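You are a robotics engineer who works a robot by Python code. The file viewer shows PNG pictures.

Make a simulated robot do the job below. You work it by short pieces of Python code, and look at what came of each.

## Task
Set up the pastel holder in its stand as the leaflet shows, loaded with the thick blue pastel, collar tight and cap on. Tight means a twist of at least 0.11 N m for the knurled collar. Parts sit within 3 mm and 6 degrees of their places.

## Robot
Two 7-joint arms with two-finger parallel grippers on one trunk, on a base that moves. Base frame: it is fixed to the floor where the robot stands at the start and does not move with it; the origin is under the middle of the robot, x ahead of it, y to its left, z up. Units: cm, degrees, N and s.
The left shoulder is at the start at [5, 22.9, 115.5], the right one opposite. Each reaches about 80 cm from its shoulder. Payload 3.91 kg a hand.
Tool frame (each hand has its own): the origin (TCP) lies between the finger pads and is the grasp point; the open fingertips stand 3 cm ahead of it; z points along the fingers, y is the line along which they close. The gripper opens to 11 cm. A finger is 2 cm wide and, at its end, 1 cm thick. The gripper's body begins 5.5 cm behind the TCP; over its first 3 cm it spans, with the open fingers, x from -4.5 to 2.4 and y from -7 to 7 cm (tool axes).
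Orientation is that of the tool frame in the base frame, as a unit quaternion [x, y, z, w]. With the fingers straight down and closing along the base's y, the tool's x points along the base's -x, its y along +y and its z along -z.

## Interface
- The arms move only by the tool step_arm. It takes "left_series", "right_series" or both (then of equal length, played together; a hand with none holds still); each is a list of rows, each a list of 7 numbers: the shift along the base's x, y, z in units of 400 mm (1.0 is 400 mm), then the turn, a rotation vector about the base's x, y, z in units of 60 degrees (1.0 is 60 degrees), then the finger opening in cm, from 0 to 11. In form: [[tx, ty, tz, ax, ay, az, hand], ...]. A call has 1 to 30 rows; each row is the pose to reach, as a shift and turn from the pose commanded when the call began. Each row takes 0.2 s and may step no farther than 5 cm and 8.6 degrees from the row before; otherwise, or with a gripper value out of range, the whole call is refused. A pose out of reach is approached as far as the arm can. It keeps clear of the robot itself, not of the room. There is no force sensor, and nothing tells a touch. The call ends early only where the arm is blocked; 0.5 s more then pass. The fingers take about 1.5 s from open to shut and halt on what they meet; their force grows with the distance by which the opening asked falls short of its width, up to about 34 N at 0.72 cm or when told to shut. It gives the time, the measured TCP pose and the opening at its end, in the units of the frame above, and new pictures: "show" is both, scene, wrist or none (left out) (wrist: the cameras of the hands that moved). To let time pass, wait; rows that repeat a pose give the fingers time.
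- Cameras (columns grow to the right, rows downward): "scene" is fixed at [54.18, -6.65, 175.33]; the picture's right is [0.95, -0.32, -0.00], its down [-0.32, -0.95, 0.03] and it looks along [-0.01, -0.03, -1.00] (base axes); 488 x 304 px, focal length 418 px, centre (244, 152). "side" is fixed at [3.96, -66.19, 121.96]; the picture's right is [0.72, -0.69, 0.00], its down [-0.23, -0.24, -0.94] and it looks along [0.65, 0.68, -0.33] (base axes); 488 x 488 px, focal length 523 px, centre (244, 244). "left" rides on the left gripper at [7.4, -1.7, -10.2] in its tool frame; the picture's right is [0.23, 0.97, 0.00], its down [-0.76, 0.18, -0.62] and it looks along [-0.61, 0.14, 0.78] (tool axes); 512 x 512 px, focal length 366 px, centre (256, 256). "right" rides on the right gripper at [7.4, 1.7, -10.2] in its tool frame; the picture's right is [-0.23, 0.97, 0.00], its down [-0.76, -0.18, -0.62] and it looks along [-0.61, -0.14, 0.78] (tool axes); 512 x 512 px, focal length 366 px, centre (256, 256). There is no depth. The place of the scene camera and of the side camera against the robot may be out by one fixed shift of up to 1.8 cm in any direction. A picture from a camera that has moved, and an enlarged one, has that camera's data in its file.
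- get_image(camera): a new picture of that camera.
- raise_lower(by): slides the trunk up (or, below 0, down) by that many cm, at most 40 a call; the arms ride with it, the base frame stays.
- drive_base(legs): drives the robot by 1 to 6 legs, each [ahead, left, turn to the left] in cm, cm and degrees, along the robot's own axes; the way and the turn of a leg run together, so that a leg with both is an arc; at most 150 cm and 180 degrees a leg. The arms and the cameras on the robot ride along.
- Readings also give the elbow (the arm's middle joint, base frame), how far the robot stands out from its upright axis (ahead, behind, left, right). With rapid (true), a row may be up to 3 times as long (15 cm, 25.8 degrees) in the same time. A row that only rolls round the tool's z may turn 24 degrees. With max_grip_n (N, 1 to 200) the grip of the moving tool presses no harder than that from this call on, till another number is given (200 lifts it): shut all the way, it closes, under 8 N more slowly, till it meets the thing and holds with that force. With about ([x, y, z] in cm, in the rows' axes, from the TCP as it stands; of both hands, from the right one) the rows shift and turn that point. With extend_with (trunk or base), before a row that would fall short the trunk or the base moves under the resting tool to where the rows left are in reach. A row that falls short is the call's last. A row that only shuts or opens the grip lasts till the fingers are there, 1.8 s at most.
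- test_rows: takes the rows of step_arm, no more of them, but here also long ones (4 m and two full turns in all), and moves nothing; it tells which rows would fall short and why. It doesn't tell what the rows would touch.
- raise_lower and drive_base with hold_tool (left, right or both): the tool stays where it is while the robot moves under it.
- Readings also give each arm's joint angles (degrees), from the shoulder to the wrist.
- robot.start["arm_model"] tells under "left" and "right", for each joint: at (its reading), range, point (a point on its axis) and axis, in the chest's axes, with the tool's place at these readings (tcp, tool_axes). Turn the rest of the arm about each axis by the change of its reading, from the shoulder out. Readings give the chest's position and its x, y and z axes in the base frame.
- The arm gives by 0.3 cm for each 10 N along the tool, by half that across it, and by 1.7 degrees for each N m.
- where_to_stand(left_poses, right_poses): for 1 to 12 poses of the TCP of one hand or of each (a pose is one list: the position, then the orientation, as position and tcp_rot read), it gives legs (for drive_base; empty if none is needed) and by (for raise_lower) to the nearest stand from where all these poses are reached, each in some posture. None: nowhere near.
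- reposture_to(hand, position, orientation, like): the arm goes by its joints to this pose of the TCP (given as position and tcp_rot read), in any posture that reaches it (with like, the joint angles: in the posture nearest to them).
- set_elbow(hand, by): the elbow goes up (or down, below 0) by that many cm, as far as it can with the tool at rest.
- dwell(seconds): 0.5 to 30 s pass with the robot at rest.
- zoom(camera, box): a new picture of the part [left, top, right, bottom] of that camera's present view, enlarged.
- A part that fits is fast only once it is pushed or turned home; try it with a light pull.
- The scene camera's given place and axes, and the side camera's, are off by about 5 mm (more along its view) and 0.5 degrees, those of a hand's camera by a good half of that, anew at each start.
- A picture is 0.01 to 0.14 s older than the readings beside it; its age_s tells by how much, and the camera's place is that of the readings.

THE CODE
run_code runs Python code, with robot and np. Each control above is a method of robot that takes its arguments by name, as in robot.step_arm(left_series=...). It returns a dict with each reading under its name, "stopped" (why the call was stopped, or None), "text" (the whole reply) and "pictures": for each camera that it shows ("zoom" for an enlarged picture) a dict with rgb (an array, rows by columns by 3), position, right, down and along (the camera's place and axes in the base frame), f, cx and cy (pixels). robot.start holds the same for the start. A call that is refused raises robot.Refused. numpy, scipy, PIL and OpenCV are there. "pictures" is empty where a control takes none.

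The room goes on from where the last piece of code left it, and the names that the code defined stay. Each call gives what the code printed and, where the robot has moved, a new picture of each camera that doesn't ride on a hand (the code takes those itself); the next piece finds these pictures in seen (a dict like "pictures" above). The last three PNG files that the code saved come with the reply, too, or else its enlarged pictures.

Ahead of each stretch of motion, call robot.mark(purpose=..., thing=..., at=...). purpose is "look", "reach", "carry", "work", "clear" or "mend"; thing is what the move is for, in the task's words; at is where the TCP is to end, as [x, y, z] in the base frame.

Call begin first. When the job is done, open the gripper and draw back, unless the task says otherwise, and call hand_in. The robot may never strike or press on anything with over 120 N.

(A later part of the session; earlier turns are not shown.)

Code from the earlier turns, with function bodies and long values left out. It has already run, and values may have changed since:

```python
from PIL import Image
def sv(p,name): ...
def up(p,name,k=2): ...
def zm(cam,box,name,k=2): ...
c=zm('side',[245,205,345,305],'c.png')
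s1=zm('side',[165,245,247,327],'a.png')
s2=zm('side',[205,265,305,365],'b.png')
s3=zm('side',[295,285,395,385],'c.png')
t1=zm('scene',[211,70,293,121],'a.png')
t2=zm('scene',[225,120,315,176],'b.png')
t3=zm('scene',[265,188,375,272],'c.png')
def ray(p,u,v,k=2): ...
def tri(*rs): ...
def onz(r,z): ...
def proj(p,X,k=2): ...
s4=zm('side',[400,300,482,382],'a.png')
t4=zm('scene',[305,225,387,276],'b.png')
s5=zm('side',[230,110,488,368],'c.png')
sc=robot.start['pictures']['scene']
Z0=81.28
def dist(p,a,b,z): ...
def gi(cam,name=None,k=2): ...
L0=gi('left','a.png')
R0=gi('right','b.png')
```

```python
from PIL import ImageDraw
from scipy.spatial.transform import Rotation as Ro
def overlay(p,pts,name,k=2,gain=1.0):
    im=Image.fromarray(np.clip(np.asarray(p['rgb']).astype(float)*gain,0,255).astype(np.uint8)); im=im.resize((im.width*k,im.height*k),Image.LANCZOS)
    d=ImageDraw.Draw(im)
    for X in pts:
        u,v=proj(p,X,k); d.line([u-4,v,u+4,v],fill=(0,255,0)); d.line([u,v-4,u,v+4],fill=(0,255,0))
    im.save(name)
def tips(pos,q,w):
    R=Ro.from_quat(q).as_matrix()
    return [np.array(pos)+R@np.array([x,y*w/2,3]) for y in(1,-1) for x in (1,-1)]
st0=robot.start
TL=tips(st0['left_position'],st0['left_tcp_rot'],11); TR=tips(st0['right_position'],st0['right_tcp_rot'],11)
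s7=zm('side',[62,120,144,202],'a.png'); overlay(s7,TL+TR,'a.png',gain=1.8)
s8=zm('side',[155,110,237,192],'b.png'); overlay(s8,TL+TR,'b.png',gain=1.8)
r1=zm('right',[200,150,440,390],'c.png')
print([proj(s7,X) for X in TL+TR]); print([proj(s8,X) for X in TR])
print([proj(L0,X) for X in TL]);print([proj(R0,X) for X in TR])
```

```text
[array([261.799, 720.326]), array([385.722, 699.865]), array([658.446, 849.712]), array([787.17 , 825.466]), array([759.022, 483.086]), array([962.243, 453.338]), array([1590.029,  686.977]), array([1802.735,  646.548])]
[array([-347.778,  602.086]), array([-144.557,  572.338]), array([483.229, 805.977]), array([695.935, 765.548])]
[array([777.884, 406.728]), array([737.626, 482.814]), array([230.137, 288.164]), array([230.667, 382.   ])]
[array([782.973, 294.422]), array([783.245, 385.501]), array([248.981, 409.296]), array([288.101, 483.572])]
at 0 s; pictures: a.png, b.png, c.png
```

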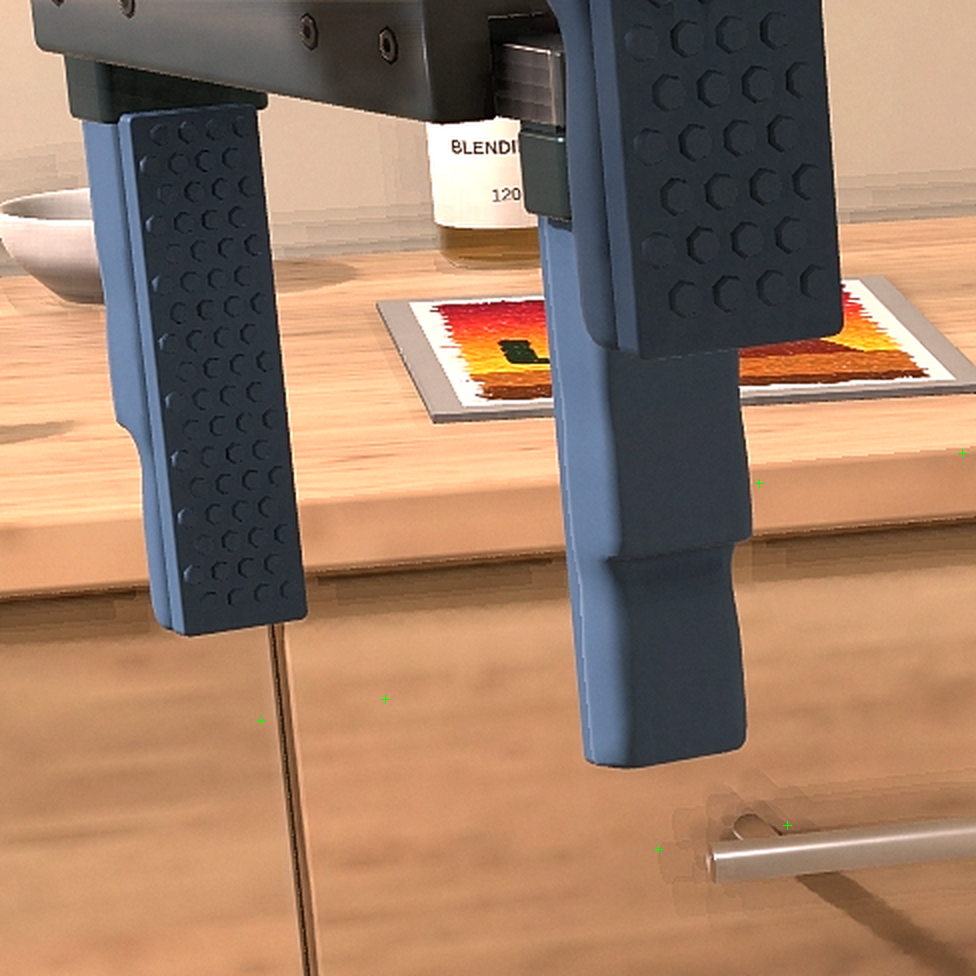

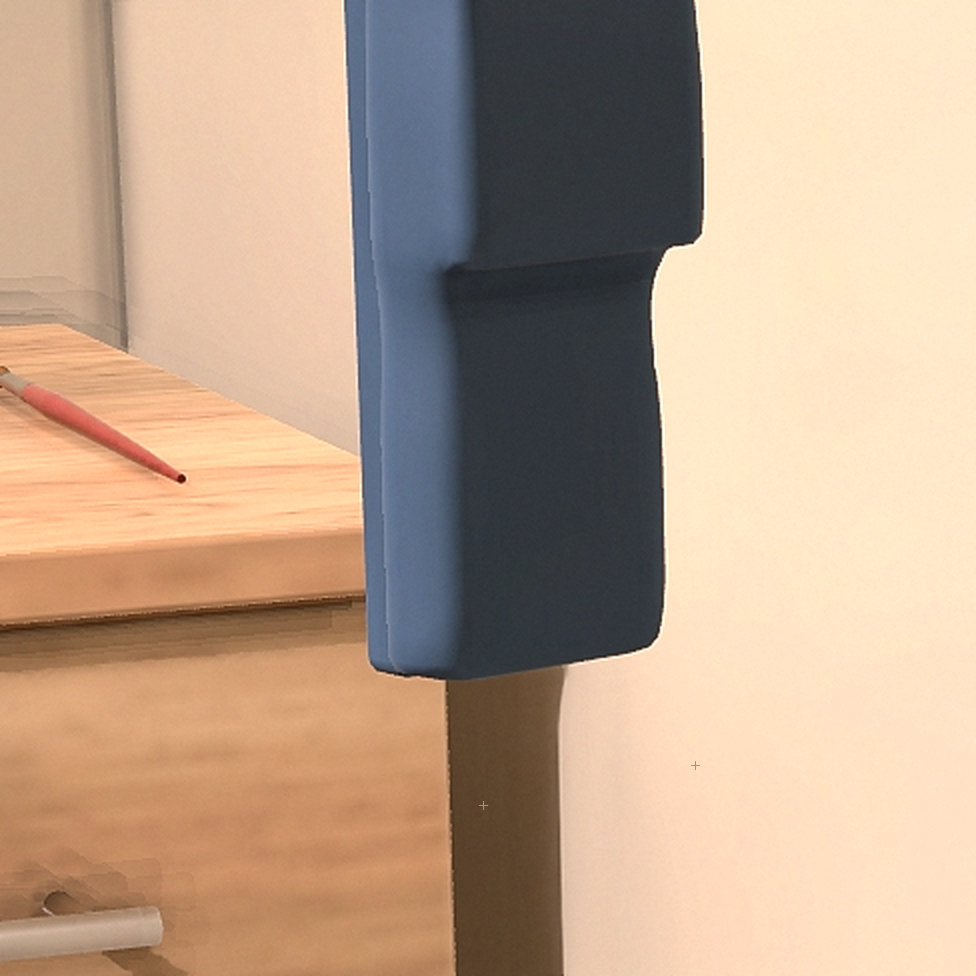

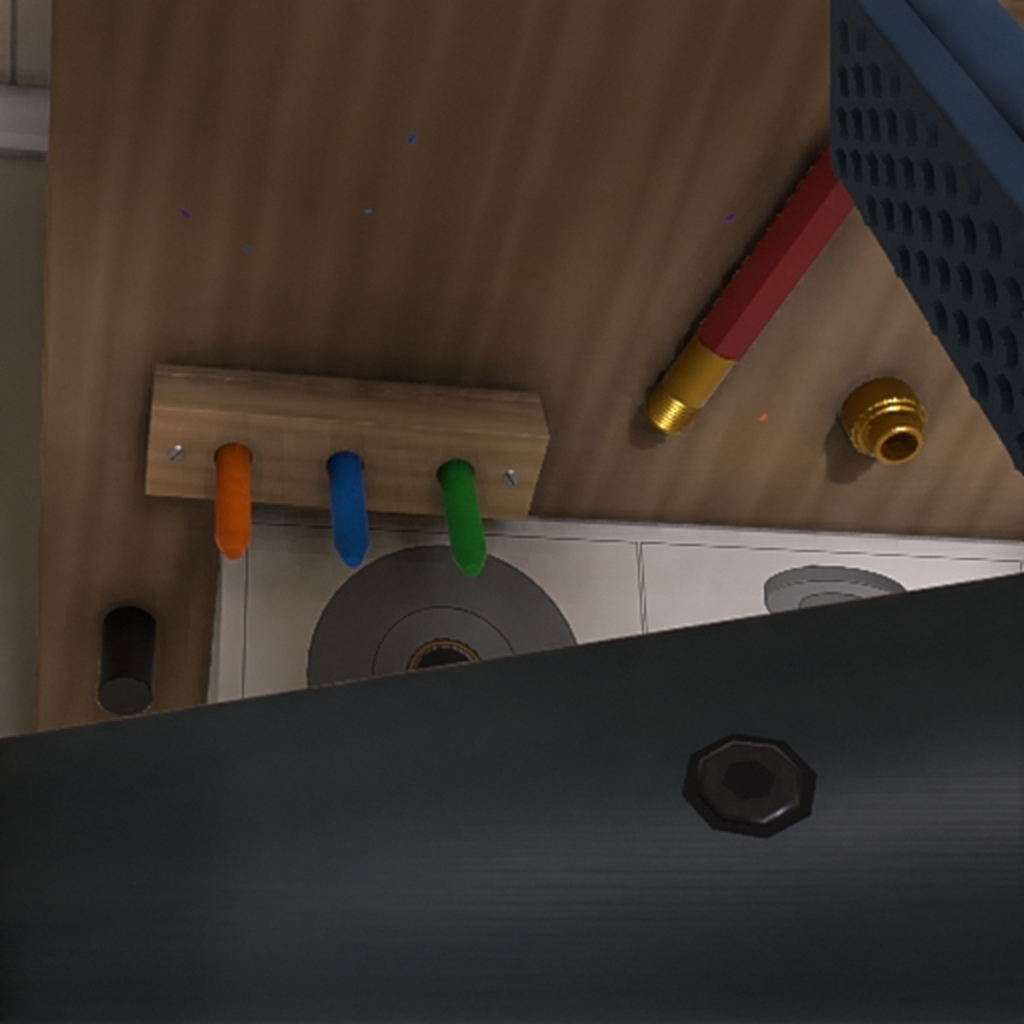

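```python
l1=zm('left',[60,125,240,305],'a.png'); overlay(l1,TL,'a.png',gain=1.5)
l2=zm('left',[340,180,430,270],'b.png'); overlay(l2,TL,'b.png',gain=1.5)
t5=zm('scene',[205,25,335,106],'c.png'); overlay(t5,[],'c.png',gain=1.5)
```

```text
at 0 s; pictures: a.png, b.png, c.png
```

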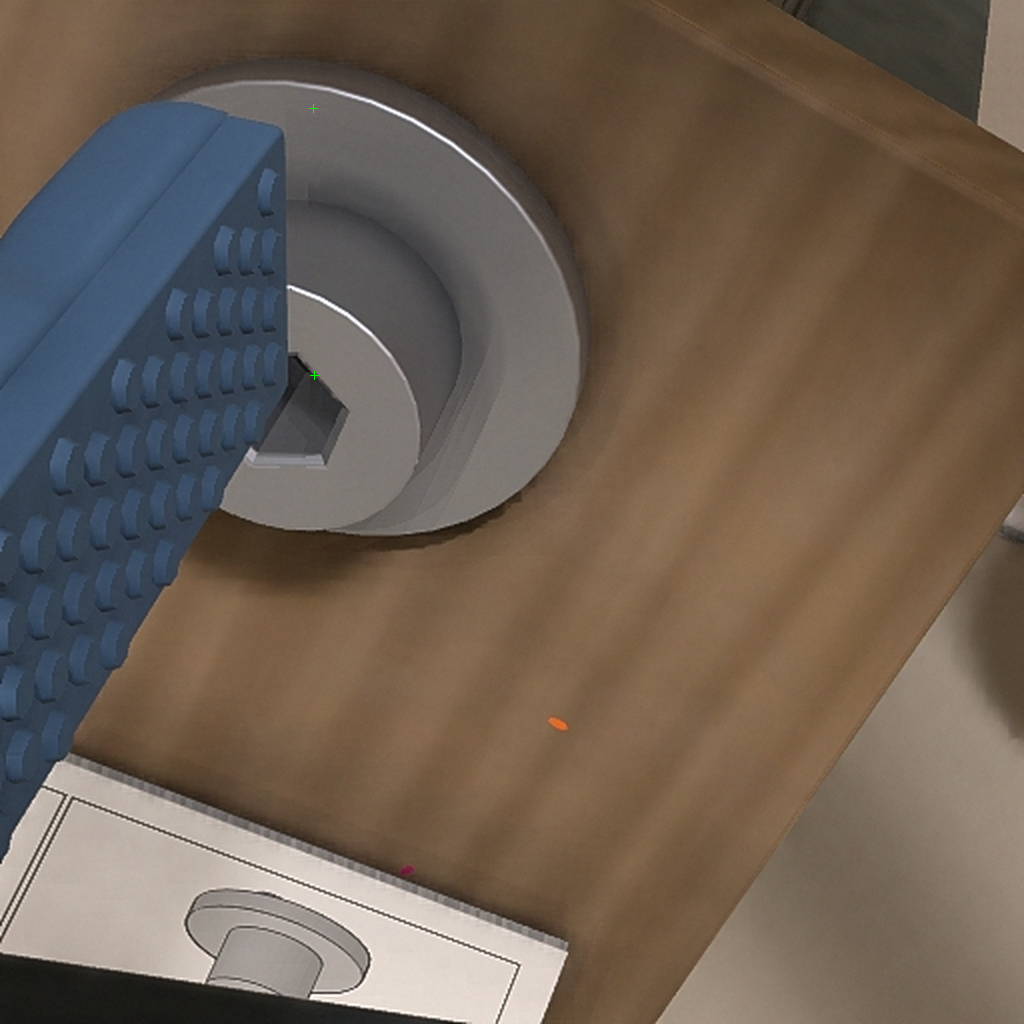

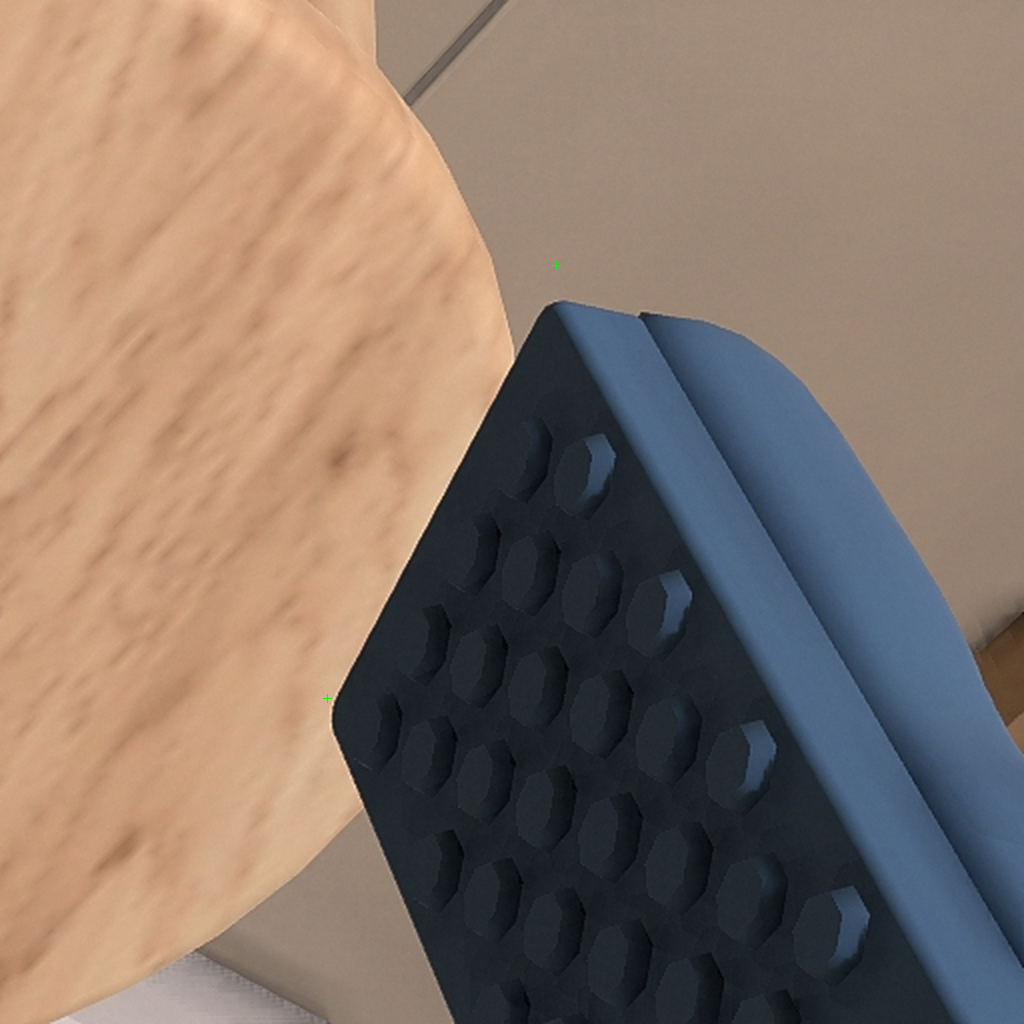

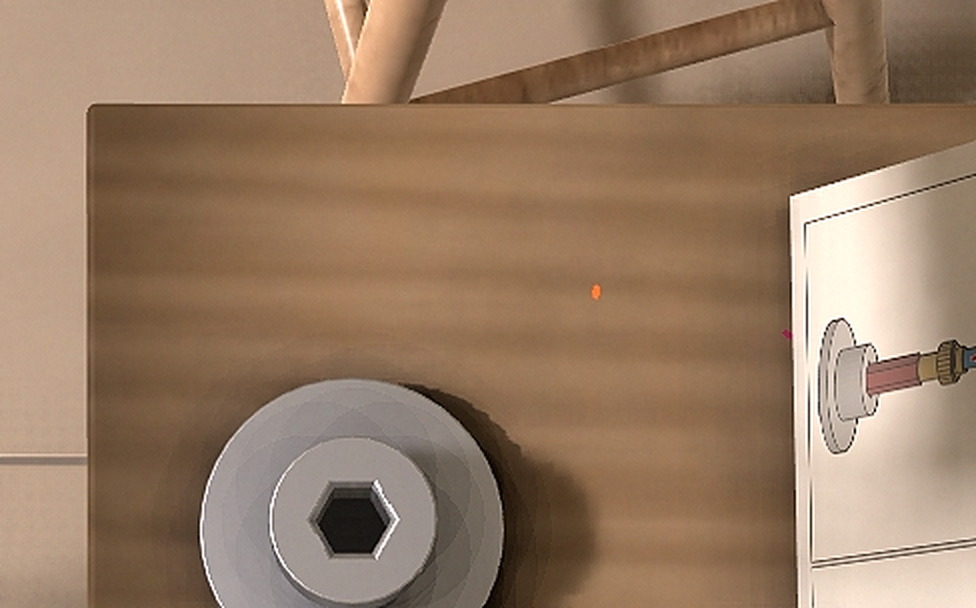

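```python
r2=zm('right',[360,120,450,210],'a.png'); overlay(r2,TR,'a.png',gain=2)
r3=zm('right',[80,180,170,270],'b.png'); overlay(r3,TR,'b.png',gain=1.5)
t6=zm('scene',[205,195,335,276],'c.png'); overlay(t6,[],'c.png',gain=1.8)
```

```text
at 0 s; pictures: a.png, b.png, c.png
```

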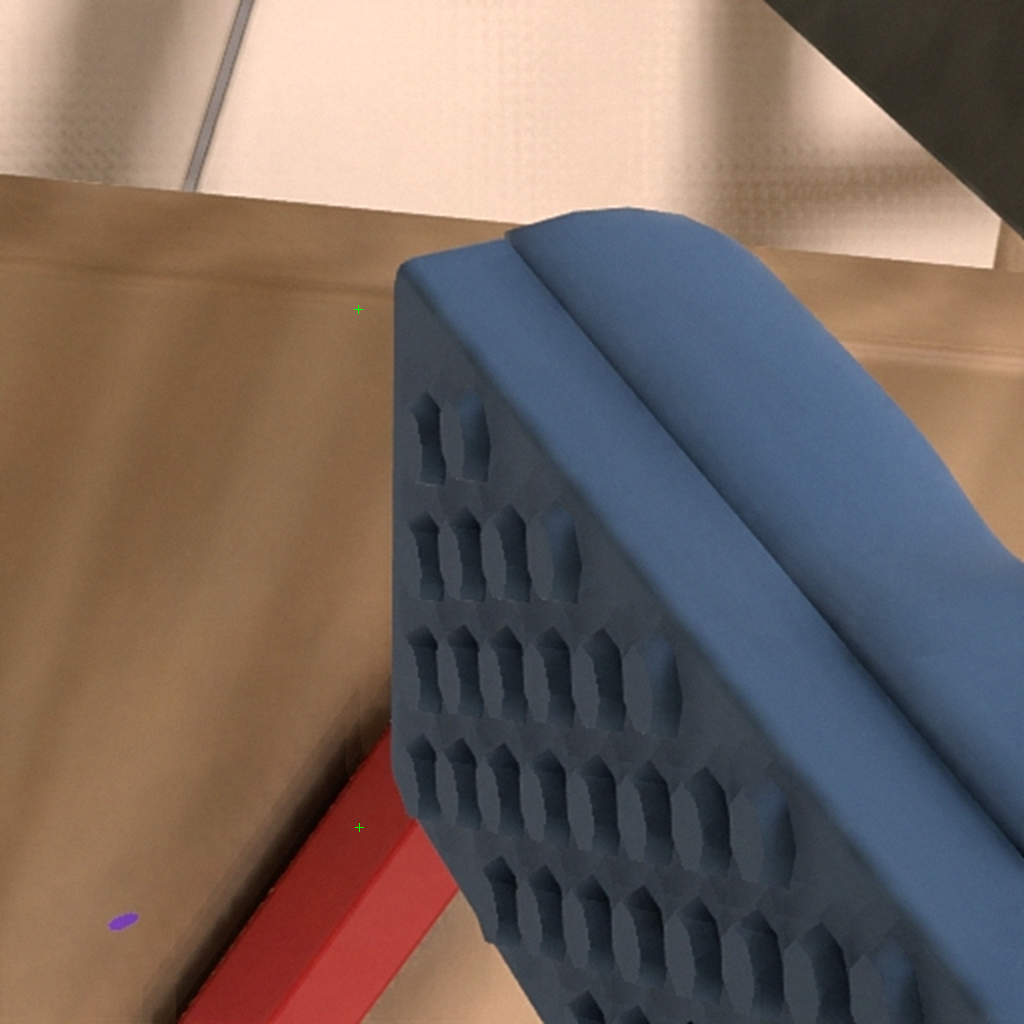

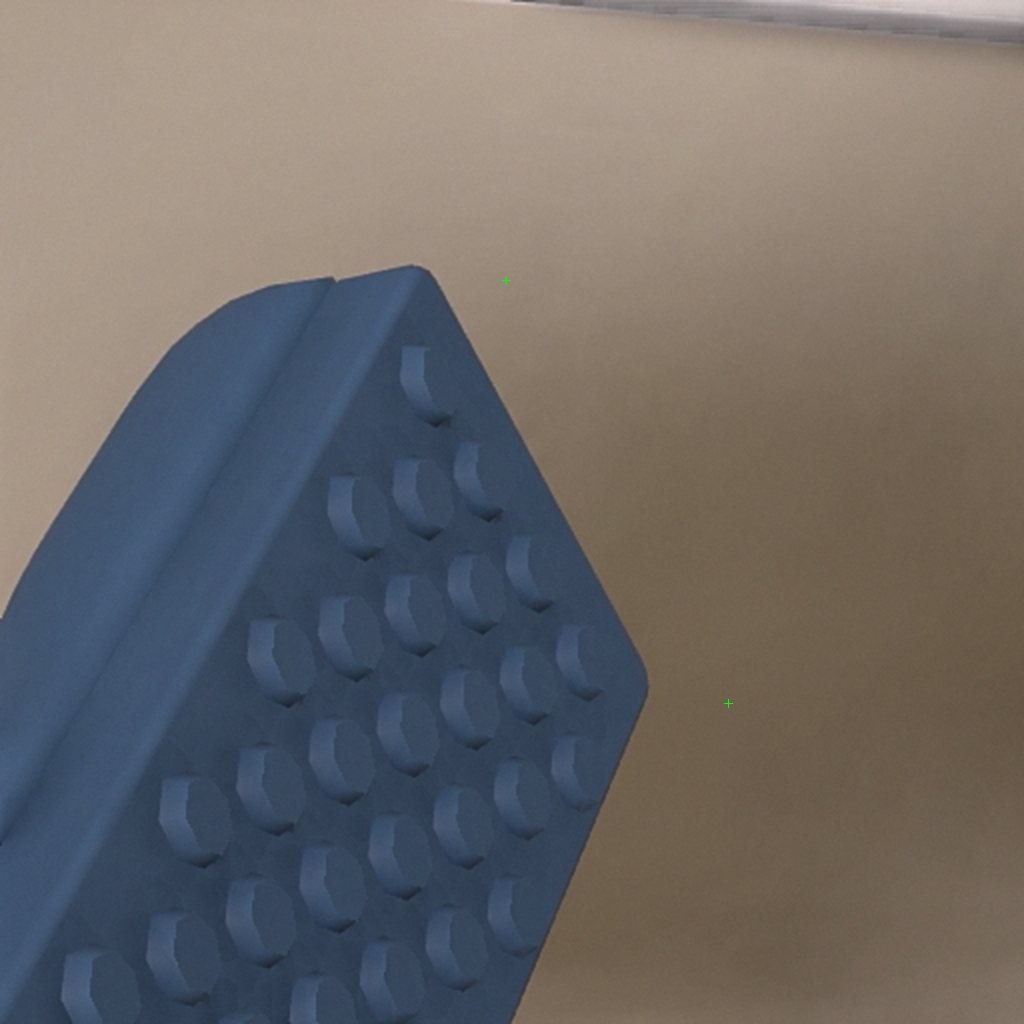

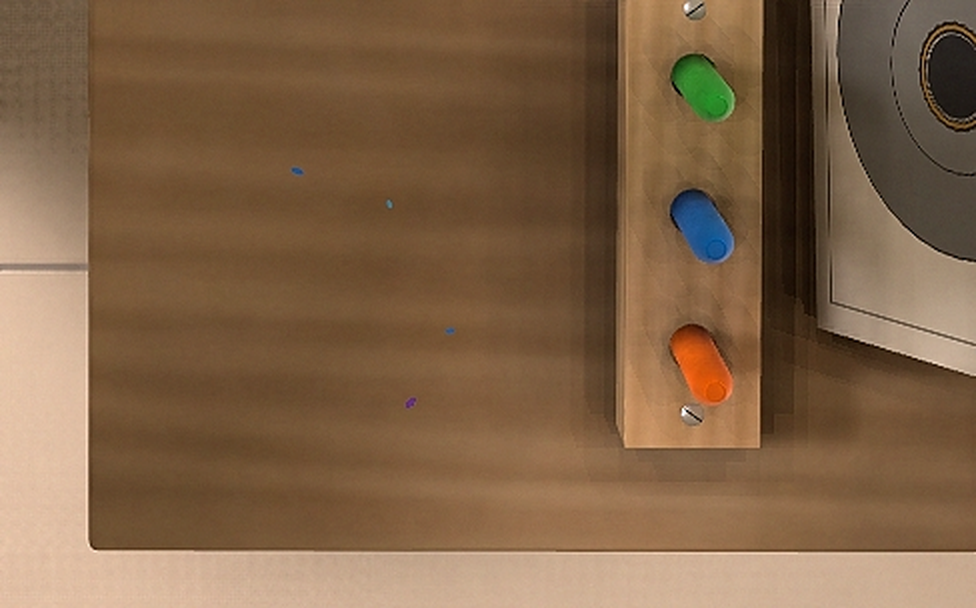

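```python
from scipy.optimize import least_squares
cL=c  # side zoom of leaflet panel 5
def pose_of(r,h): return (np.array(r[h+'_position'],float),Ro.from_quat(r[h+'_tcp_rot']).as_matrix())
SHOTS={'L0':pose_of(st0,'left'),'R0':pose_of(st0,'right')}
# observations: (camera, picture, shot, landmark, u, v, sigma_px(2x))
OBS=[]
def ob(cam,p,name,u,v,shot=None,s=2.0): OBS.append((cam,p,shot,name,u,v,s))
for name,l in {
 'spA':[('scene',t5,596,292),('side',s1,714,352),('left',l1,558,724)],
 'spB':[('scene',t5,787,334),('side',s2,473,69),('left',l1,407,870)],
 'h0':[('scene',t1,561,289),('side',s1,535,330),('left',l1,245,463)],
 'h1':[('scene',t1,525,227),('side',s1,469,314),('left',l1,325,465)],
 'h2':[('scene',t1,452,227),('side',s1,392,326),('left',l1,348,407)],
 'h3':[('scene',t1,416,289),('left',l1,297,352)],
 'lc':[('scene',t5,805,224),('left',l1,519,964),('side',cL,33,553)],
 'spO':[('scene',t2,695,352),('side',s2,709,487),('right',r1,764,417)],
 'spP':[('scene',t2,303,532),('side',s2,377,685),('right',r1,729,217),('right',r2,123,921)],
 'sc1':[('scene',t3,325,59),('side',s3,218,376),('right',r1,510,477)],
 'sc2':[('scene',t3,322,450),('side',s3,698,756),('right',r1,177,452)],
 'sp1':[('scene',t6,297,171),('right',r1,411,138)],
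 'sp2':[('scene',t6,389,204),('right',r1,368,211)],
 'sp3':[('scene',t6,450,330),('right',r1,248,249)],
 'sp4':[('scene',t6,410,402),('right',r1,185,213)],
 'collar':[('scene',t2,661,160),('side',s2,559,280),('right',r1,900,444)],
 'cap':[('scene',t4,533,385),('side',s4,452,469),('right',r1,124,696)],
 'spK':[('scene',t4,757,389),('side',s4,816,707)],
 'blue':[('scene',t3,346,291),('side',s3,461,247)],
 'green':[('scene',t3,346,153),('side',s3,306,138)],
 'orange':[('scene',t3,344,427),('side',s3,636,367)],
 'stand':[('scene',t1,489,289),('side',s1,458,346)],
 }.items():
    for cam,p,u,v in l: ob(cam,p,name,u,v,{'left':'L0','right':'R0'}.get(cam))
FOBS=[ # cam, pic, shot, sx, sy, width, u, v
 ('left',l1,'L0',1,-1,11,285,122),('left',l1,'L0',-1,-1,11,287,392),('left',l2,'L0',1,1,11,556,295),('left',l2,'L0',-1,1,11,328,720),
 ('right',r2,'R0',1,1,11,396,257),('right',r2,'R0',-1,1,11,392,780),('right',r3,'R0',1,-1,11,425,262),('right',r3,'R0',-1,-1,11,652,682),
 ('side',s7,'L0',1,1,11,186,637),('side',s7,'L0',-1,1,11,308,617),('side',s7,'R0',1,1,11,640,361),('side',s7,'R0',-1,1,11,843,333),
 ('side',s7,'L0',1,-1,11,585,762),('side',s8,'R0',1,-1,11,370,668)]
TABLE=['spA','spB','spO','spP','sp1','sp2','sp3','sp4','spK']
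def camR(p): return np.array([p['right'],p['down'],p['along']],float).T
def orth(M):
    U,_,Vt=np.linalg.svd(M); return U@Vt
# nominal mounts in the tool frame
MOUNT={}
for h,sg in (('left',-1),('right',1)):
    pos=np.array([7.4,1.7*sg,-10.2]); 
    p=L0 if h=='left' else R0
    MOUNT[h]=(pos,orth(Ro.from_quat([0,1,0,0]).as_matrix().T@camR(p)))
CAL={}
def campose(cam,p,tool,C):
    if cam in('scene','side'):
        return np.array(p['position'])+C['shift']+C[cam][:3], Ro.from_rotvec(C[cam][3:]).as_matrix()@orth(camR(p))
    P,R=tool; mp,mR=MOUNT[cam]
    return P+R@(mp+C[cam][:3]), R@Ro.from_rotvec(C[cam][3:]).as_matrix()@mR
def pj(o,R,p,X):
    d=R.T@(X-o); return np.array([2*(p['cx']+p['f']*d[0]/d[2]),2*(p['cy']+p['f']*d[1]/d[2])])
def solve(verbose=True):
    names=sorted({o[3] for o in OBS}); shots=sorted(SHOTS)
    X0=[]
    for n in names:
        X0+=list(LM[n] if n in LM else tri(*[ray(o[1],o[4],o[5]) for o in OBS if o[3]==n])[0])
    def unpack(x):
        C={'shift':x[:3],'scene':x[3:9],'side':x[9:15],'left':x[15:21],'right':x[21:27],'fg':x[27:30],'zt':x[30]}
        S={}
        for i,s in enumerate(shots):
            d=x[31+6*i:37+6*i]; S[s]=(SHOTS[s][0]+d[:3],Ro.from_rotvec(d[3:]).as_matrix()@SHOTS[s][1])
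        k=31+6*len(shots)
        return C,S,{n:x[k+3*i:k+3*i+3] for i,n in enumerate(names)}
    def res(x,show=False):
        C,S,Lm=unpack(x); r=[]
        for cam,p,shot,n,u,v,s in OBS:
            e=pj(*campose(cam,p,S.get(shot),C),p,Lm[n])-(u,v); r+=list(e/s)
            if show and np.abs(e).max()>3: print(cam,shot,n,e)
        for cam,p,shot,sx,sy,w,u,v in FOBS:
            P,R=S[shot]; X=P+R@np.array([sx*(1+C['fg'][0]),sy*(w/2+C['fg'][1]),3+C['fg'][2]])
            e=pj(*campose(cam,p,S[shot],C),p,X)-(u,v); r+=list(e/4)
            if show and np.abs(e).max()>4: print('F',cam,shot,sx,sy,e)
        r+=list(C['shift']/1.2)
        for cam,a,b in(('scene',.4,.5),('side',.4,.5),('left',.25,.3),('right',.25,.3)): r+=list(C[cam][:3]/a)+list(C[cam][3:]/np.radians(b))
        r+=list(C['fg']/np.array([.05,.08,.05]))
        for i in range(len(shots)): r+=list(x[31+6*i:34+6*i]/0.04)+list(x[34+6*i:37+6*i]/np.radians(0.1))
        r+=[(Lm[n][2]-C['zt'])/0.02 for n in TABLE if n in Lm]
        return np.array(r)
    x0=np.concatenate([np.zeros(30),[80.3],np.zeros(6*len(shots)),X0])
    so=least_squares(res,x0,loss='soft_l1',f_scale=2.0)
    C,S,Lm=unpack(so.x); CAL.update(C); LM.update(Lm)
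    res(so.x,verbose)
    cov=np.linalg.inv(so.jac.T@so.jac); sdv=np.sqrt(np.diag(cov)); k=31+6*len(shots)
    if verbose:
        print('cost',so.cost)
        for kk in('scene','side','left','right'): print(kk,C[kk][:3],np.degrees(C[kk][3:]))
        print('shift',C['shift'],'fg',C['fg'],'zt',C['zt'],sdv[30])
        for i,n in enumerate(names): print(n,Lm[n],sdv[k+3*i:k+3*i+3])
    return S
LM={}
S=solve()
```

```text
F left L0 -1 -1 [ 0.751 -5.508]
cost 11.077776829486869
scene [ 0.17  -0.078 -0.266] [-0.045 -0.116  0.074]
side [-0.096  0.023  0.15 ] [-0.147  0.133 -0.139]
left [-0.071  0.107  0.094] [-0.312  0.091  0.019]
right [-0.144  0.044  0.003] [ 0.003 -0.271  0.046]
shift [ 0.659 -0.502 -1.02 ] fg [-0.018  0.087 -0.005] zt 79.96326436911238 0.1461425782040132
blue [ 60.232 -28.817  87.609] [0.117 0.134 0.119]
cap [ 68.66  -39.246  83.928] [0.15  0.163 0.139]
collar [64.064 -9.541 82.406] [0.125 0.102 0.137]
green [ 61.507 -25.049  87.604] [0.117 0.127 0.118]
h0 [60.937  0.619 84.192] [0.109 0.095 0.123]
h1 [60.699  1.909 84.134] [0.108 0.094 0.123]
h2 [59.461  2.297 84.169] [0.104 0.093 0.121]
h3 [58.506  1.485 84.262] [0.105 0.094 0.145]
lc [75.275  5.305 81.056] [0.182 0.121 0.156]
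orange [ 58.991 -32.614  87.6  ] [0.118 0.142 0.12 ]
sc1 [ 62.171 -23.148  82.597] [0.127 0.119 0.138]
sc2 [ 58.342 -34.508  82.59 ] [0.124 0.141 0.141]
sp1 [ 49.47  -24.449  79.963] [0.108 0.115 0.147]
sp2 [ 51.792 -26.283  79.964] [0.113 0.121 0.147]
sp3 [ 52.317 -30.51   79.963] [0.117 0.131 0.147]
sp4 [ 50.473 -32.223  79.963] [0.115 0.133 0.147]
spA [68.963  5.544 79.96 ] [0.153 0.116 0.147]
spB [73.979  2.509 79.96 ] [0.176 0.118 0.148]
spK [ 73.302 -42.092  79.965] [0.177 0.175 0.149]
spO [ 63.7   -13.598  79.963] [0.13  0.106 0.146]
spP [ 54.797 -14.551  79.967] [0.103 0.101 0.145]
stand [59.742  1.046 84.145] [0.108 0.099 0.124]
at 0 s; pictures: none, as the robot has not moved
```

```python
def cray(cam,p,u,v,tool=None):
    o,R=campose(cam,p,tool,CAL); d=R@np.array([(u/2-p['cx'])/p['f'],(v/2-p['cy'])/p['f'],1]); return o,d/np.linalg.norm(d)
def cproj(cam,p,X,tool=None): return pj(*campose(cam,p,tool,CAL),p,np.array(X,float))
def circ(c,r,n=48,ax=(0,0,1),ph=0):
    ax=np.array(ax,float); ax/=np.linalg.norm(ax); e1=np.array([1.,0,0]) if abs(ax[0])<.9 else np.array([0,1.,0]); e1-=ax*(e1@ax); e1/=np.linalg.norm(e1); e2=np.cross(ax,e1)
    return [np.array(c)+r*(np.cos(a+ph)*e1+np.sin(a+ph)*e2) for a in np.linspace(0,2*np.pi,n+1)]
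def draw(cam,p,polys,name,tool=None,gain=1.5,dots=False):
    im=Image.fromarray(np.clip(np.asarray(p['rgb']).astype(float)*gain,0,255).astype(np.uint8)); im=im.resize((im.width*2,im.height*2),Image.LANCZOS)
    d=ImageDraw.Draw(im)
    for pl in polys:
        q=[tuple(cproj(cam,p,X,tool)) for X in pl]
        if dots or len(q)==1:
            for u,v in q: d.ellipse([u-1,v-1,u+1,v+1],fill=(0,255,0))
        else: d.line(q,fill=(0,255,0))
    im.save(name)
ZT=79.98
for n,(u,v) in dict(b1=(148,338),b2=(119,429),e1=(535,452),e2=(507,547),t1=(702,514),t2=(684,584)).items(): print(n,onz(cray('scene',t2,u,v),ZT+.88))
print('hex',[onz(cray('scene',t1,*uv),84.15) for uv in [(416,289),(561,289),(452,227),(525,227),(525,351),(452,351)]])
for n,a,b in (('TL',(430*2,15*2),(304,86)),('TR',(864,548),(951,227)),('BL',(620,102),(57,580))): print(n,tri(cray('scene',sc,*a),cray('side',s5,*b)))
print('BR',tri(cray('scene',t4,106,163),cray('side',s5,568,945)))
s9=zm('side',[222,260,304,342],'a.png'); s10=zm('side',[300,290,382,372],'b.png')
C0=LM['collar']; B0=LM['blue']
draw('side',s9,[circ(C0,.8),circ(C0,.62),circ([*C0[:2],ZT],1.35),circ([*C0[:2],ZT+1.4],1.35)],'a.png',dots=True)
draw('side',s10,[circ(B0,.3),circ(B0-[0,0,.9],.6),circ([*B0[:2],82.6],.6),circ([*B0[:2],82.6],.7)],'b.png',dots=True,gain=2)
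t7=zm('scene',[225,125,307,176],'c.png')
```

```text
b1 [53.045 -9.683 80.86 ]
b2 [ 51.88 -11.27  80.86]
e1 [ 59.853 -14.453  80.86 ]
e2 [ 58.685 -16.13   80.86 ]
t1 [ 62.711 -16.765  80.86 ]
t2 [ 61.903 -18.019  80.86 ]
hex [array([58.491,  1.468, 84.15 ]), array([60.967,  0.635, 84.15 ]), array([59.46 ,  2.315, 84.15 ]), array([60.706,  1.896, 84.15 ]), array([59.999, -0.213, 84.15 ]), array([58.752,  0.206, 84.15 ])]
TL (array([ 89.616,   1.906, 106.444]), [0.007, 0.007])
TR (array([ 77.18 , -38.209, 106.448]), [0.044, 0.044])
BL (array([75.248,  6.337, 80.401]), [0.057, 0.057])
BR (array([ 62.863, -33.849,  80.72 ]), [0.084, 0.084])
at 0 s; pictures: a.png, b.png, c.png
```

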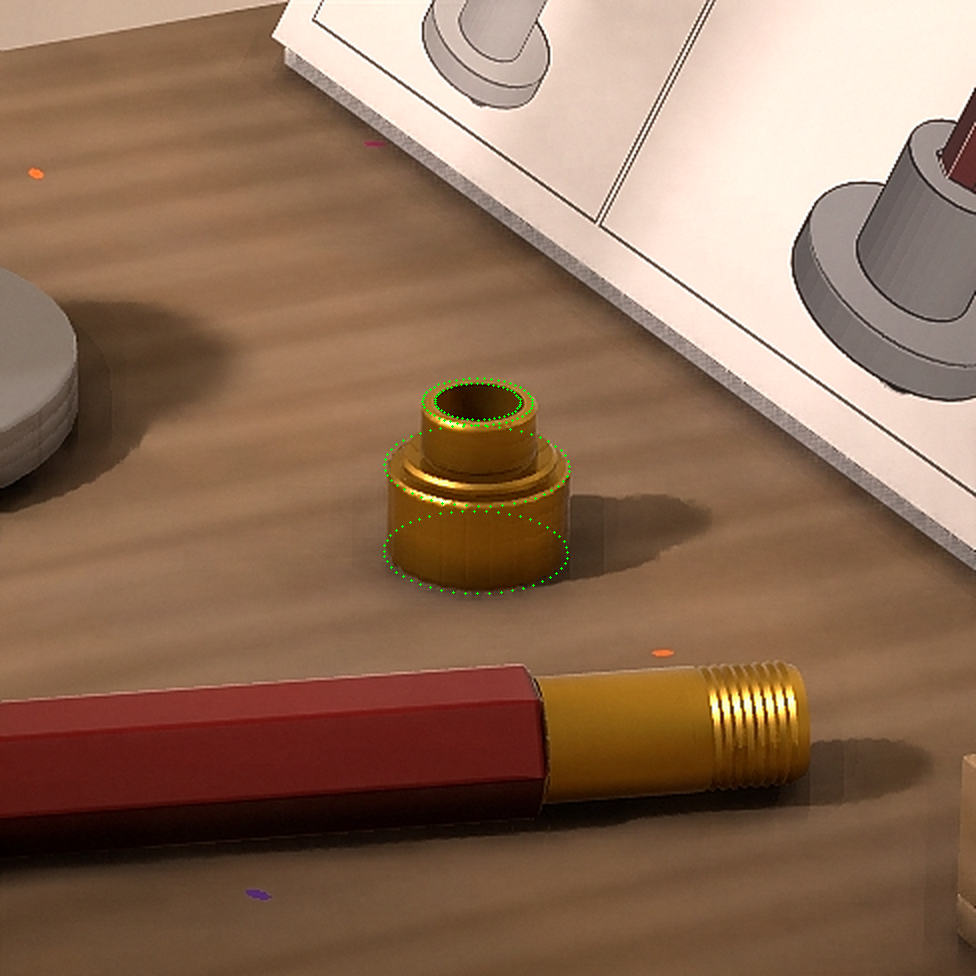

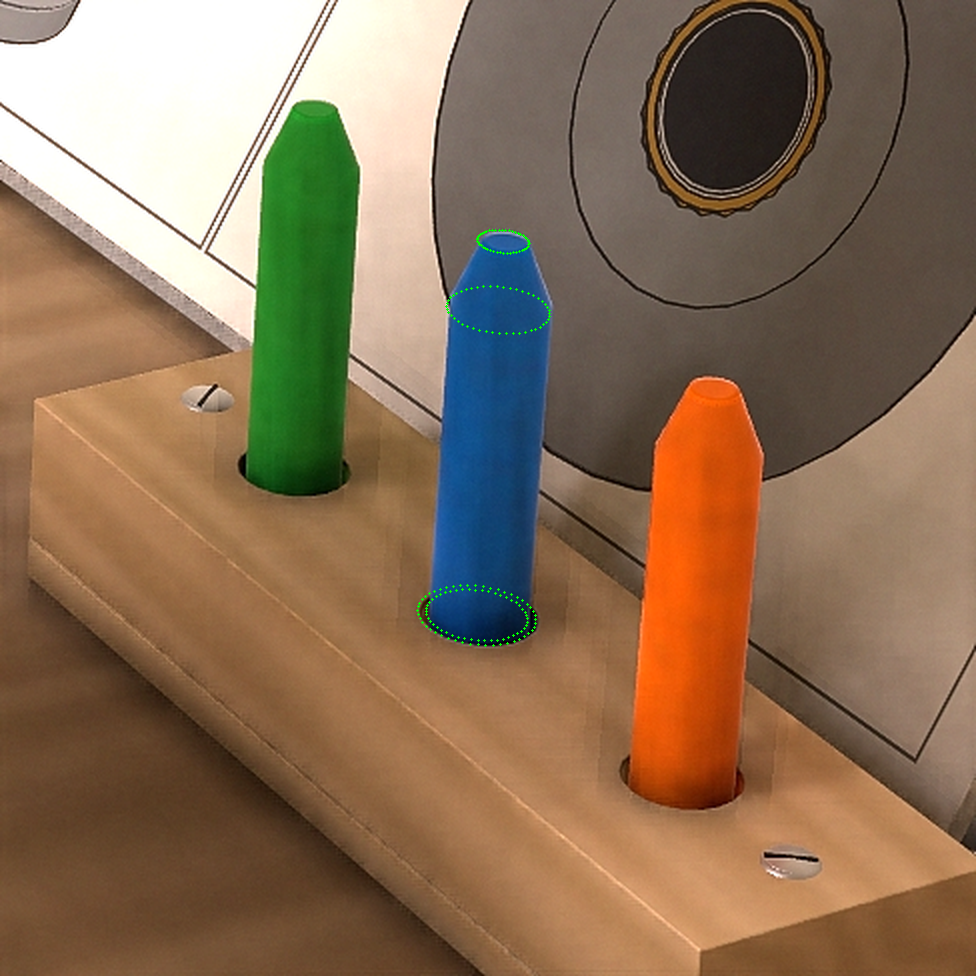

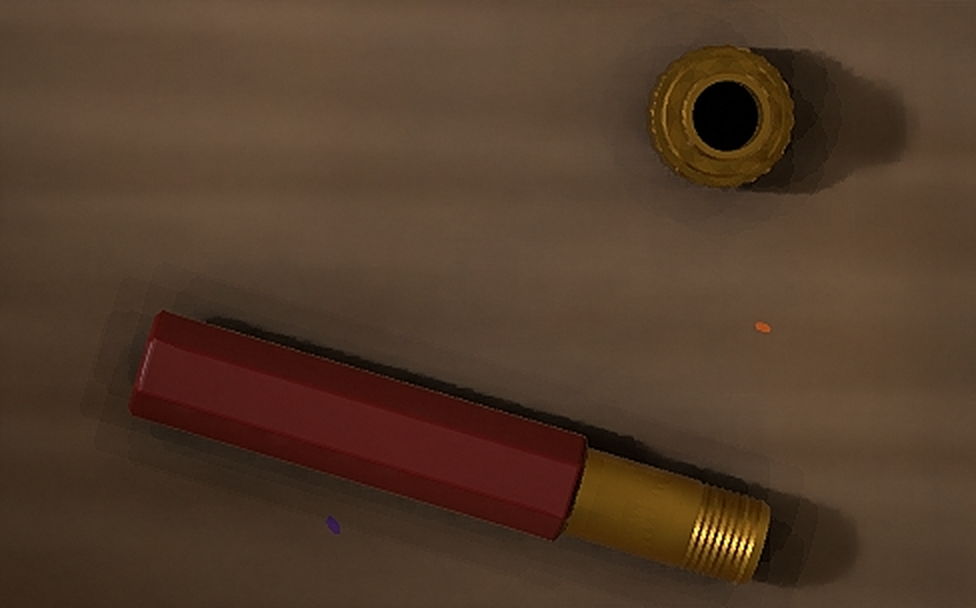

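```python
AM=robot.start['arm_model']
def fk(h,q):
    m=AM[h]; R=np.eye(3); t=np.zeros(3); pts=[]
    for i in range(7):
        a=np.array(m['axis'][i]); a=a/np.linalg.norm(a); p=np.array(m['point'][i])
        pts.append(R@p+t)
        Ri=Ro.from_rotvec(a*np.radians(q[i]-m['at'][i])).as_matrix()
        t=t+R@(p-Ri@p); R=R@Ri
    return R@np.array(m['tcp'])+t, R@orth(np.array(m['tool_axes']).T), pts
def Rz(d): return Ro.from_euler('z',d,degrees=True).as_matrix()
def hd(d): return np.array([np.cos(np.radians(d)),np.sin(np.radians(d)),0])
def Rdown(xh):  # fingers down, tool x at heading xh
    x=hd(xh); z=np.array([0,0,-1.]); return np.array([x,np.cross(z,x),z]).T
def Rhor(zh):   # fingers level at heading zh, camera on top
    z=hd(zh); x=np.array([0,0,1.]); return np.array([x,np.cross(z,x),z]).T
def ik(h,P,R,base,q0,w=0.002):
    bx,by,bh,bz=base; B=Rz(bh); Pl=B.T@(np.array(P)-[bx,by,bz]); Rl=B.T@R
    rg=np.array(AM[h]['range']); mid=rg.mean(1); half=(rg[:,1]-rg[:,0])/2
    def f(q):
        p,r,_=fk(h,q); return np.concatenate([p-Pl,Ro.from_matrix(r@Rl.T).as_rotvec()*30,w*(q-q0),0.3*((q-mid)/half)**5])
    so=least_squares(f,np.clip(q0,rg[:,0]+1,rg[:,1]-1),bounds=(rg[:,0],rg[:,1]))
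    return so.x,np.linalg.norm(so.fun[:6]),B@fk(h,so.x)[2][3]+[bx,by,bz]
ST=LM['stand'].copy(); BUTT=np.array([52.46,-10.48,ZT+.9]); AH=-35.1; 
GH=BUTT+7.1*hd(AH)
KL=[('pick',[*GH[:2],ZT+3.25],Rdown(AH)),('above',np.array([*ST[:2],93])-2.35*hd(-48.7),Rhor(-48.7)),('in',np.array([*ST[:2],88.2])-2.35*hd(-48.7),Rhor(-48.7))]
KR=[('pastel',[*B0[:2],88.5],Rdown(200)),('pastel hi',[*ST[:2],102],Rdown(225)),('collar',[*C0[:2],83.2],Rdown(225)),('collar hi',[*ST[:2],101],Rdown(225)),('collar on',[*ST[:2],95.3],Rdown(225)),('cap',[*LM['cap'][:2],84.5],Rdown(161))]
for base in [(0,0,0,115.45),(10,0,0,115.45),(12,0,-10,115.45),(14,2,-18,115.45),(12,-3,-10,110),(14,-3,-10,115.45)]:
    print('BASE',base)
    for h,K in(('left',KL),('right',KR)):
        q=np.array(AM[h]['at'])
        if h=='left': q[6]+=140
        for n,P,R in K:
            q,e,el=ik(h,P,R,base,q); print('  ',h,n,np.round(q),round(e,2),np.round(el))
def pl(P,R): return [*map(float,P),*map(float,Ro.from_matrix(R).as_quat())]
print(robot.where_to_stand(left_poses=[pl(P,R) for n,P,R in KL],right_poses=[pl(P,R) for n,P,R in KR])['text'])
```

```text
BASE (0, 0, 0, 115.45)
   left pick [  76.  -23.  -90.   22. -100.   75.   11.] 4.96 [ 32.   9. 109.]
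   left above [  49.   34.  -73.   88. -110.   -9.  -13.] 0.0 [26. 39. 99.]
   left in [  53.   32.  -85.   80. -111.  -20.   -8.] 0.0 [27. 38. 99.]
   right pastel [ -66.  147.   35.   78.  -60.   53. -172.] 5.64 [ 30. -39. 125.]
   right pastel hi [ -66.  147.   69.   95.  -72.   66. -168.] 16.58 [ 30. -38. 126.]
   right collar [ -66.  147.   44.   95.  -75.   44. -172.] 18.08 [ 30. -39. 125.]
   right collar hi [ -66.  147.   68.   95.  -72.   64. -168.] 16.7 [ 30. -38. 126.]
   right collar on [ -66.  147.   61.   97.  -73.   57. -168.] 17.72 [ 30. -38. 126.]
   right cap [ -66.  147.   21.   65.  -41.   46. -158.] 12.46 [ 30. -39. 124.]
BASE (10, 0, 0, 115.45)
   left pick [ 76. -20. -96.  40. -98.  79.  26.] 0.02 [ 42.  10. 108.]
   left above [  14.   29.  -39.  110. -123.   12.  -25.] 0.0 [23. 37. 89.]
   left in [  8.  22. -33. 102. -91.  15. -66.] 0.0 [21. 34. 87.]
   right pastel [ -66.  141.   37.   89.  -66.   55. -166.] 0.02 [ 38. -41. 124.]
   right pastel hi [ -66.  147.   72.  104.  -72.   69. -158.] 12.04 [ 40. -38. 126.]
   right collar [ -66.  147.   43.  101.  -75.   45. -169.] 12.54 [ 40. -39. 125.]
   right collar hi [ -66.  147.   71.  105.  -73.   68. -158.] 12.17 [ 40. -38. 126.]
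   right collar on [ -66.  147.   64.  107.  -75.   60. -157.] 13.25 [ 40. -38. 126.]
   right cap [ -66.  147.   17.   70.  -39.   46. -158.] 4.97 [ 40. -39. 124.]
BASE (12, 0, -10, 115.45)
   left pick [  80.   -2. -101.   65.  -95.   76.   43.] 0.0 [ 50.  13. 110.]
   left above [  -5.   30.  -21.  121. -127.   14.  -26.] 0.0 [23. 36. 88.]
   left in [ -7.  28. -22. 113. -93.  10. -64.] 0.01 [22. 36. 88.]
   right pastel [ -66.  147.   42.   92.  -68.   54. -166.] 3.5 [ 35. -43. 125.]
   right pastel hi [ -66.  147.   75.  111.  -73.   65. -161.] 17.58 [ 35. -43. 126.]
   right collar [ -66.  147.   49.  107.  -78.   45. -171.] 17.83 [ 35. -43. 125.]
   right collar hi [ -66.  147.   74.  112.  -73.   64. -161.] 17.7 [ 35. -43. 126.]
   right collar on [ -66.  147.   67.  114.  -76.   57. -160.] 18.72 [ 35. -43. 126.]
   right cap [ -66.  147.   30.   77.  -54.   46. -150.] 9.04 [ 35. -44. 125.]
BASE (14, 2, -18, 115.45)
   left pick [  81.    7. -102.   75.  -95.   75.   53.] 0.0 [ 55.  14. 110.]
   left above [ -18.   23.  -10.  128. -130.   16.  -31.] 0.0 [23. 36. 88.]
   left in [ -17.   30.  -18.  120. -114.    3.  -44.] 0.0 [25. 38. 89.]
   right pastel [ -66.  147.   46.   96.  -71.   53. -168.] 6.63 [ 31. -44. 125.]
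   right pastel hi [ -66.  147.   76.  115.  -73.   63. -164.] 20.01 [ 31. -44. 126.]
   right collar [ -66.  147.   51.  112.  -82.   44. -172.] 20.55 [ 31. -44. 125.]
   right collar hi [ -66.  147.   75.  116.  -74.   62. -164.] 20.13 [ 31. -44. 126.]
   right collar on [ -66.  147.   68.  118.  -77.   55. -164.] 21.14 [ 31. -44. 126.]
   right cap [ -66.  147.   36.   82.  -60.   46. -149.] 12.34 [ 31. -44. 125.]
BASE (12, -3, -10, 110)
   left pick [  88.    5. -102.   76.  -89.   78.   46.] 0.0 [ 52.  14. 109.]
   left above [  -5.   34.  -13.  129. -127.   22.  -18.] 0.0 [24. 35. 84.]
   left in [  -7.   35.  -17.  122. -114.   13.  -34.] 0.0 [23. 36. 84.]
   right pastel [ -66.  147.   52.   92.  -69.   64. -162.] 2.56 [ 35. -46. 120.]
   right pastel hi [ -66.  147.   82.  110.  -71.   69. -159.] 19.5 [ 35. -46. 121.]
   right collar [ -66.  147.   56.  108.  -77.   51. -169.] 17.44 [ 35. -46. 120.]
   right collar hi [ -66.  147.   80.  111.  -71.   68. -159.] 19.52 [ 35. -46. 121.]
   right collar on [ -66.  147.   74.  113.  -74.   61. -159.] 19.99 [ 35. -46. 120.]
   right cap [ -66.  147.   39.   76.  -58.   55. -145.] 6.99 [ 35. -46. 119.]
BASE (14, -3, -10, 115.45)
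   left pick [  81.    5. -103.   77.  -96.   75.   49.] 0.0 [ 53.  14. 110.]
   left above [ -10.   39.  -20.  124. -125.    8.  -23.] 0.0 [24. 38. 91.]
   left in [  -4.   46.  -34.  116. -115.   -7.  -31.] 0.0 [27. 40. 93.]
   right pastel [ -66.  147.   44.   98.  -72.   54. -159.] 3.48 [ 37. -46. 125.]
   right pastel hi [ -66.  147.   76.  114.  -73.   63. -157.] 19.06 [ 37. -46. 126.]
   right collar [ -66.  147.   50.  111.  -80.   45. -166.] 18.69 [ 37. -46. 125.]
   right collar hi [ -66.  147.   75.  115.  -74.   62. -157.] 19.18 [ 37. -46. 126.]
   right collar on [ -66.  147.   68.  117.  -77.   56. -157.] 20.19 [ 37. -46. 126.]
   right cap [ -66.  147.   32.   82.  -58.   46. -144.] 7.97 [ 37. -47. 125.]
legs: [[22.5, 0.0, 0.0]]
by: -10.0
at 0 s; pictures: scene, side
```

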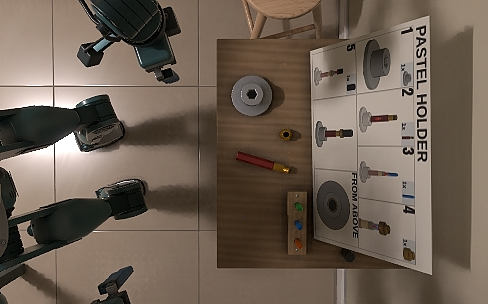

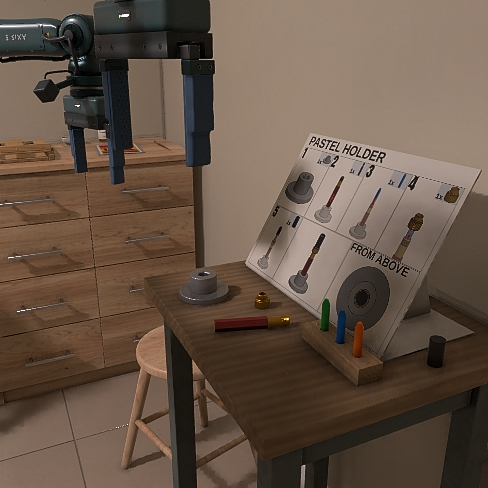

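```python
for base in [(10,0,0,115.45),(12,0,0,115.45),(14,0,0,115.45),(14,0,-5,115.45),(14,-2,-8,115.45),(14,0,0,110)]:
    print('BASE',base)
    for h,K in(('left',KL),('right',KR)):
        q=np.array([100,32.6,-97.9,95.3,-75.3,90.3,20 if h=='left' else -120])
        for n,P,R in K:
            q,e,el=ik(h,P,R,base,q); print('  ',h,n,np.round(q),round(e,2),np.round(el))
f1=zm('scene',[0,40,230,290],'a.png')
```

```text
BASE (10, 0, 0, 115.45)
   left pick [ 75. -20. -96.  40. -99.  79.  26.] 0.02 [ 42.  10. 108.]
   left above [  14.   29.  -39.  110. -123.   12.  -25.] 0.0 [23. 37. 89.]
   left in [  8.  22. -33. 102. -91.  15. -66.] 0.0 [21. 34. 87.]
   right pastel [  88.   51. -101.   89.  -91.   77. -161.] 0.01 [ 36. -46. 114.]
   right pastel hi [ 101.    8.  -95.   74.  -79.   89. -160.] 0.0 [ 45. -25. 121.]
   right collar [  84.   18. -105.   70.  -90.   72. -172.] 0.36 [ 45. -31. 112.]
   right collar hi [ 100.    8.  -96.   75.  -79.   88. -159.] 0.0 [ 46. -25. 121.]
   right collar on [  94.    8.  -98.   75.  -84.   84. -159.] 0.0 [ 46. -25. 117.]
   right cap [  80.   40.  -95.   48.  -88.   76. -153.] 0.0 [ 40. -41. 111.]
BASE (12, 0, 0, 115.45)
   left pick [ 76. -17. -97.  48. -99.  79.  32.] 0.01 [ 45.  12. 108.]
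   left above [  10.   28.  -36.  113. -125.   14.  -25.] 0.0 [23. 37. 88.]
   left in [  6.  25. -35. 106. -93.  12. -63.] 0.0 [22. 35. 87.]
   right pastel [  88.   53. -102.   94.  -92.   77. -159.] 0.0 [ 37. -47. 114.]
   right pastel hi [ 101.   10.  -96.   80.  -78.   88. -156.] 0.0 [ 47. -26. 121.]
   right collar [  83.   21. -104.   76.  -93.   72. -169.] 0.01 [ 46. -32. 111.]
   right collar hi [ 101.   10.  -96.   80.  -79.   87. -156.] 0.0 [ 47. -26. 121.]
   right collar on [  95.   10.  -99.   81.  -84.   83. -155.] 0.0 [ 48. -26. 118.]
   right cap [  80.   45.  -97.   57.  -88.   75. -149.] 0.0 [ 40. -43. 111.]
BASE (14, 0, 0, 115.45)
   left pick [ 76. -15. -97.  56. -99.  79.  37.] 0.01 [ 47.  13. 108.]
   left above [   5.   27.  -34.  117. -127.   15.  -26.] 0.0 [23. 36. 88.]
   left in [   9.   33.  -45.  109. -113.    2.  -37.] 0.0 [25. 39. 89.]
   right pastel [  88.   56. -102.  100.  -93.   77. -156.] 0.0 [ 38. -48. 114.]
   right pastel hi [ 102.   11.  -96.   85.  -78.   88. -152.] 0.0 [ 49. -27. 122.]
   right collar [  84.   23. -105.   81.  -93.   72. -165.] 0.01 [ 48. -33. 112.]
   right collar hi [ 102.   11.  -97.   86.  -78.   87. -152.] 0.0 [ 49. -27. 121.]
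   right collar on [  96.   11.  -99.   86.  -84.   82. -151.] 0.0 [ 50. -27. 118.]
   right cap [  81.   49.  -98.   65.  -89.   74. -145.] 0.0 [ 40. -45. 112.]
BASE (14, 0, -5, 115.45)
   left pick [ 78.  -8. -99.  63. -97.  78.  42.] 0.0 [ 50.  14. 109.]
   left above [  -2.   28.  -27.  120. -128.   15.  -26.] 0.0 [23. 36. 88.]
   left in [   2.   34.  -37.  113. -114.    2.  -39.] 0.0 [25. 39. 89.]
   right pastel [  88.   48. -102.   95.  -92.   77. -158.] 0.0 [ 37. -47. 114.]
   right pastel hi [ 101.    4.  -95.   79.  -78.   88. -156.] 0.0 [ 47. -26. 121.]
   right collar [  83.   15. -104.   75.  -93.   73. -169.] 0.01 [ 46. -32. 111.]
   right collar hi [ 101.    4.  -96.   80.  -79.   87. -156.] 0.0 [ 47. -26. 121.]
   right collar on [  95.    4.  -98.   80.  -84.   83. -155.] 0.0 [ 48. -26. 118.]
   right cap [  81.   40.  -97.   58.  -89.   75. -148.] 0.0 [ 40. -44. 111.]
BASE (14, -2, -8, 115.45)
   left pick [  80.    0. -101.   72.  -96.   76.   46.] 0.0 [ 52.  14. 110.]
   left above [  -6.   35.  -23.  123. -126.   11.  -24.] 0.0 [24. 37. 90.]
   left in [  -1.   42.  -36.  115. -114.   -4.  -34.] 0.0 [26. 40. 92.]
   right pastel [  88.   41. -102.   92.  -92.   77. -157.] 0.0 [ 38. -47. 114.]
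   right pastel hi [ 101.   -3.  -94.   72.  -78.   89. -158.] 0.01 [ 46. -26. 121.]
   right collar [  82.    8. -104.   69.  -92.   74. -170.] 0.01 [ 46. -32. 111.]
   right collar hi [ 100.   -3.  -94.   73.  -79.   88. -158.] 0.0 [ 46. -26. 121.]
   right collar on [  94.   -3.  -97.   73.  -84.   84. -157.] 0.0 [ 47. -26. 117.]
   right cap [  81.   33.  -97.   55.  -89.   76. -147.] 0.0 [ 40. -44. 111.]
BASE (14, 0, 0, 110)
   left pick [ 84. -14. -97.  60. -93.  82.  39.] 0.01 [ 48.  14. 106.]
   left above [   5.   21.  -26.  124. -133.   29.  -21.] 0.0 [23. 33. 81.]
   left in [   1.   21.  -27.  118. -121.   23.  -37.] 0.0 [21. 33. 81.]
   right pastel [  95.   57. -101.  101.  -89.   83. -156.] 0.0 [ 37. -48. 111.]
   right pastel hi [ 109.   11.  -95.   82.  -72.   91. -154.] 0.0 [ 48. -27. 120.]
   right collar [  89.   25. -103.   85.  -90.   77. -164.] 0.01 [ 48. -34. 109.]
   right collar hi [ 108.   11.  -95.   83.  -72.   90. -153.] 0.0 [ 48. -27. 119.]
   right collar on [ 102.   11.  -98.   86.  -78.   86. -152.] 0.0 [ 49. -27. 116.]
   right cap [  88.   51. -100.   68.  -87.   79. -144.] 0.0 [ 40. -46. 109.]
at 0 s; pictures: a.png
```

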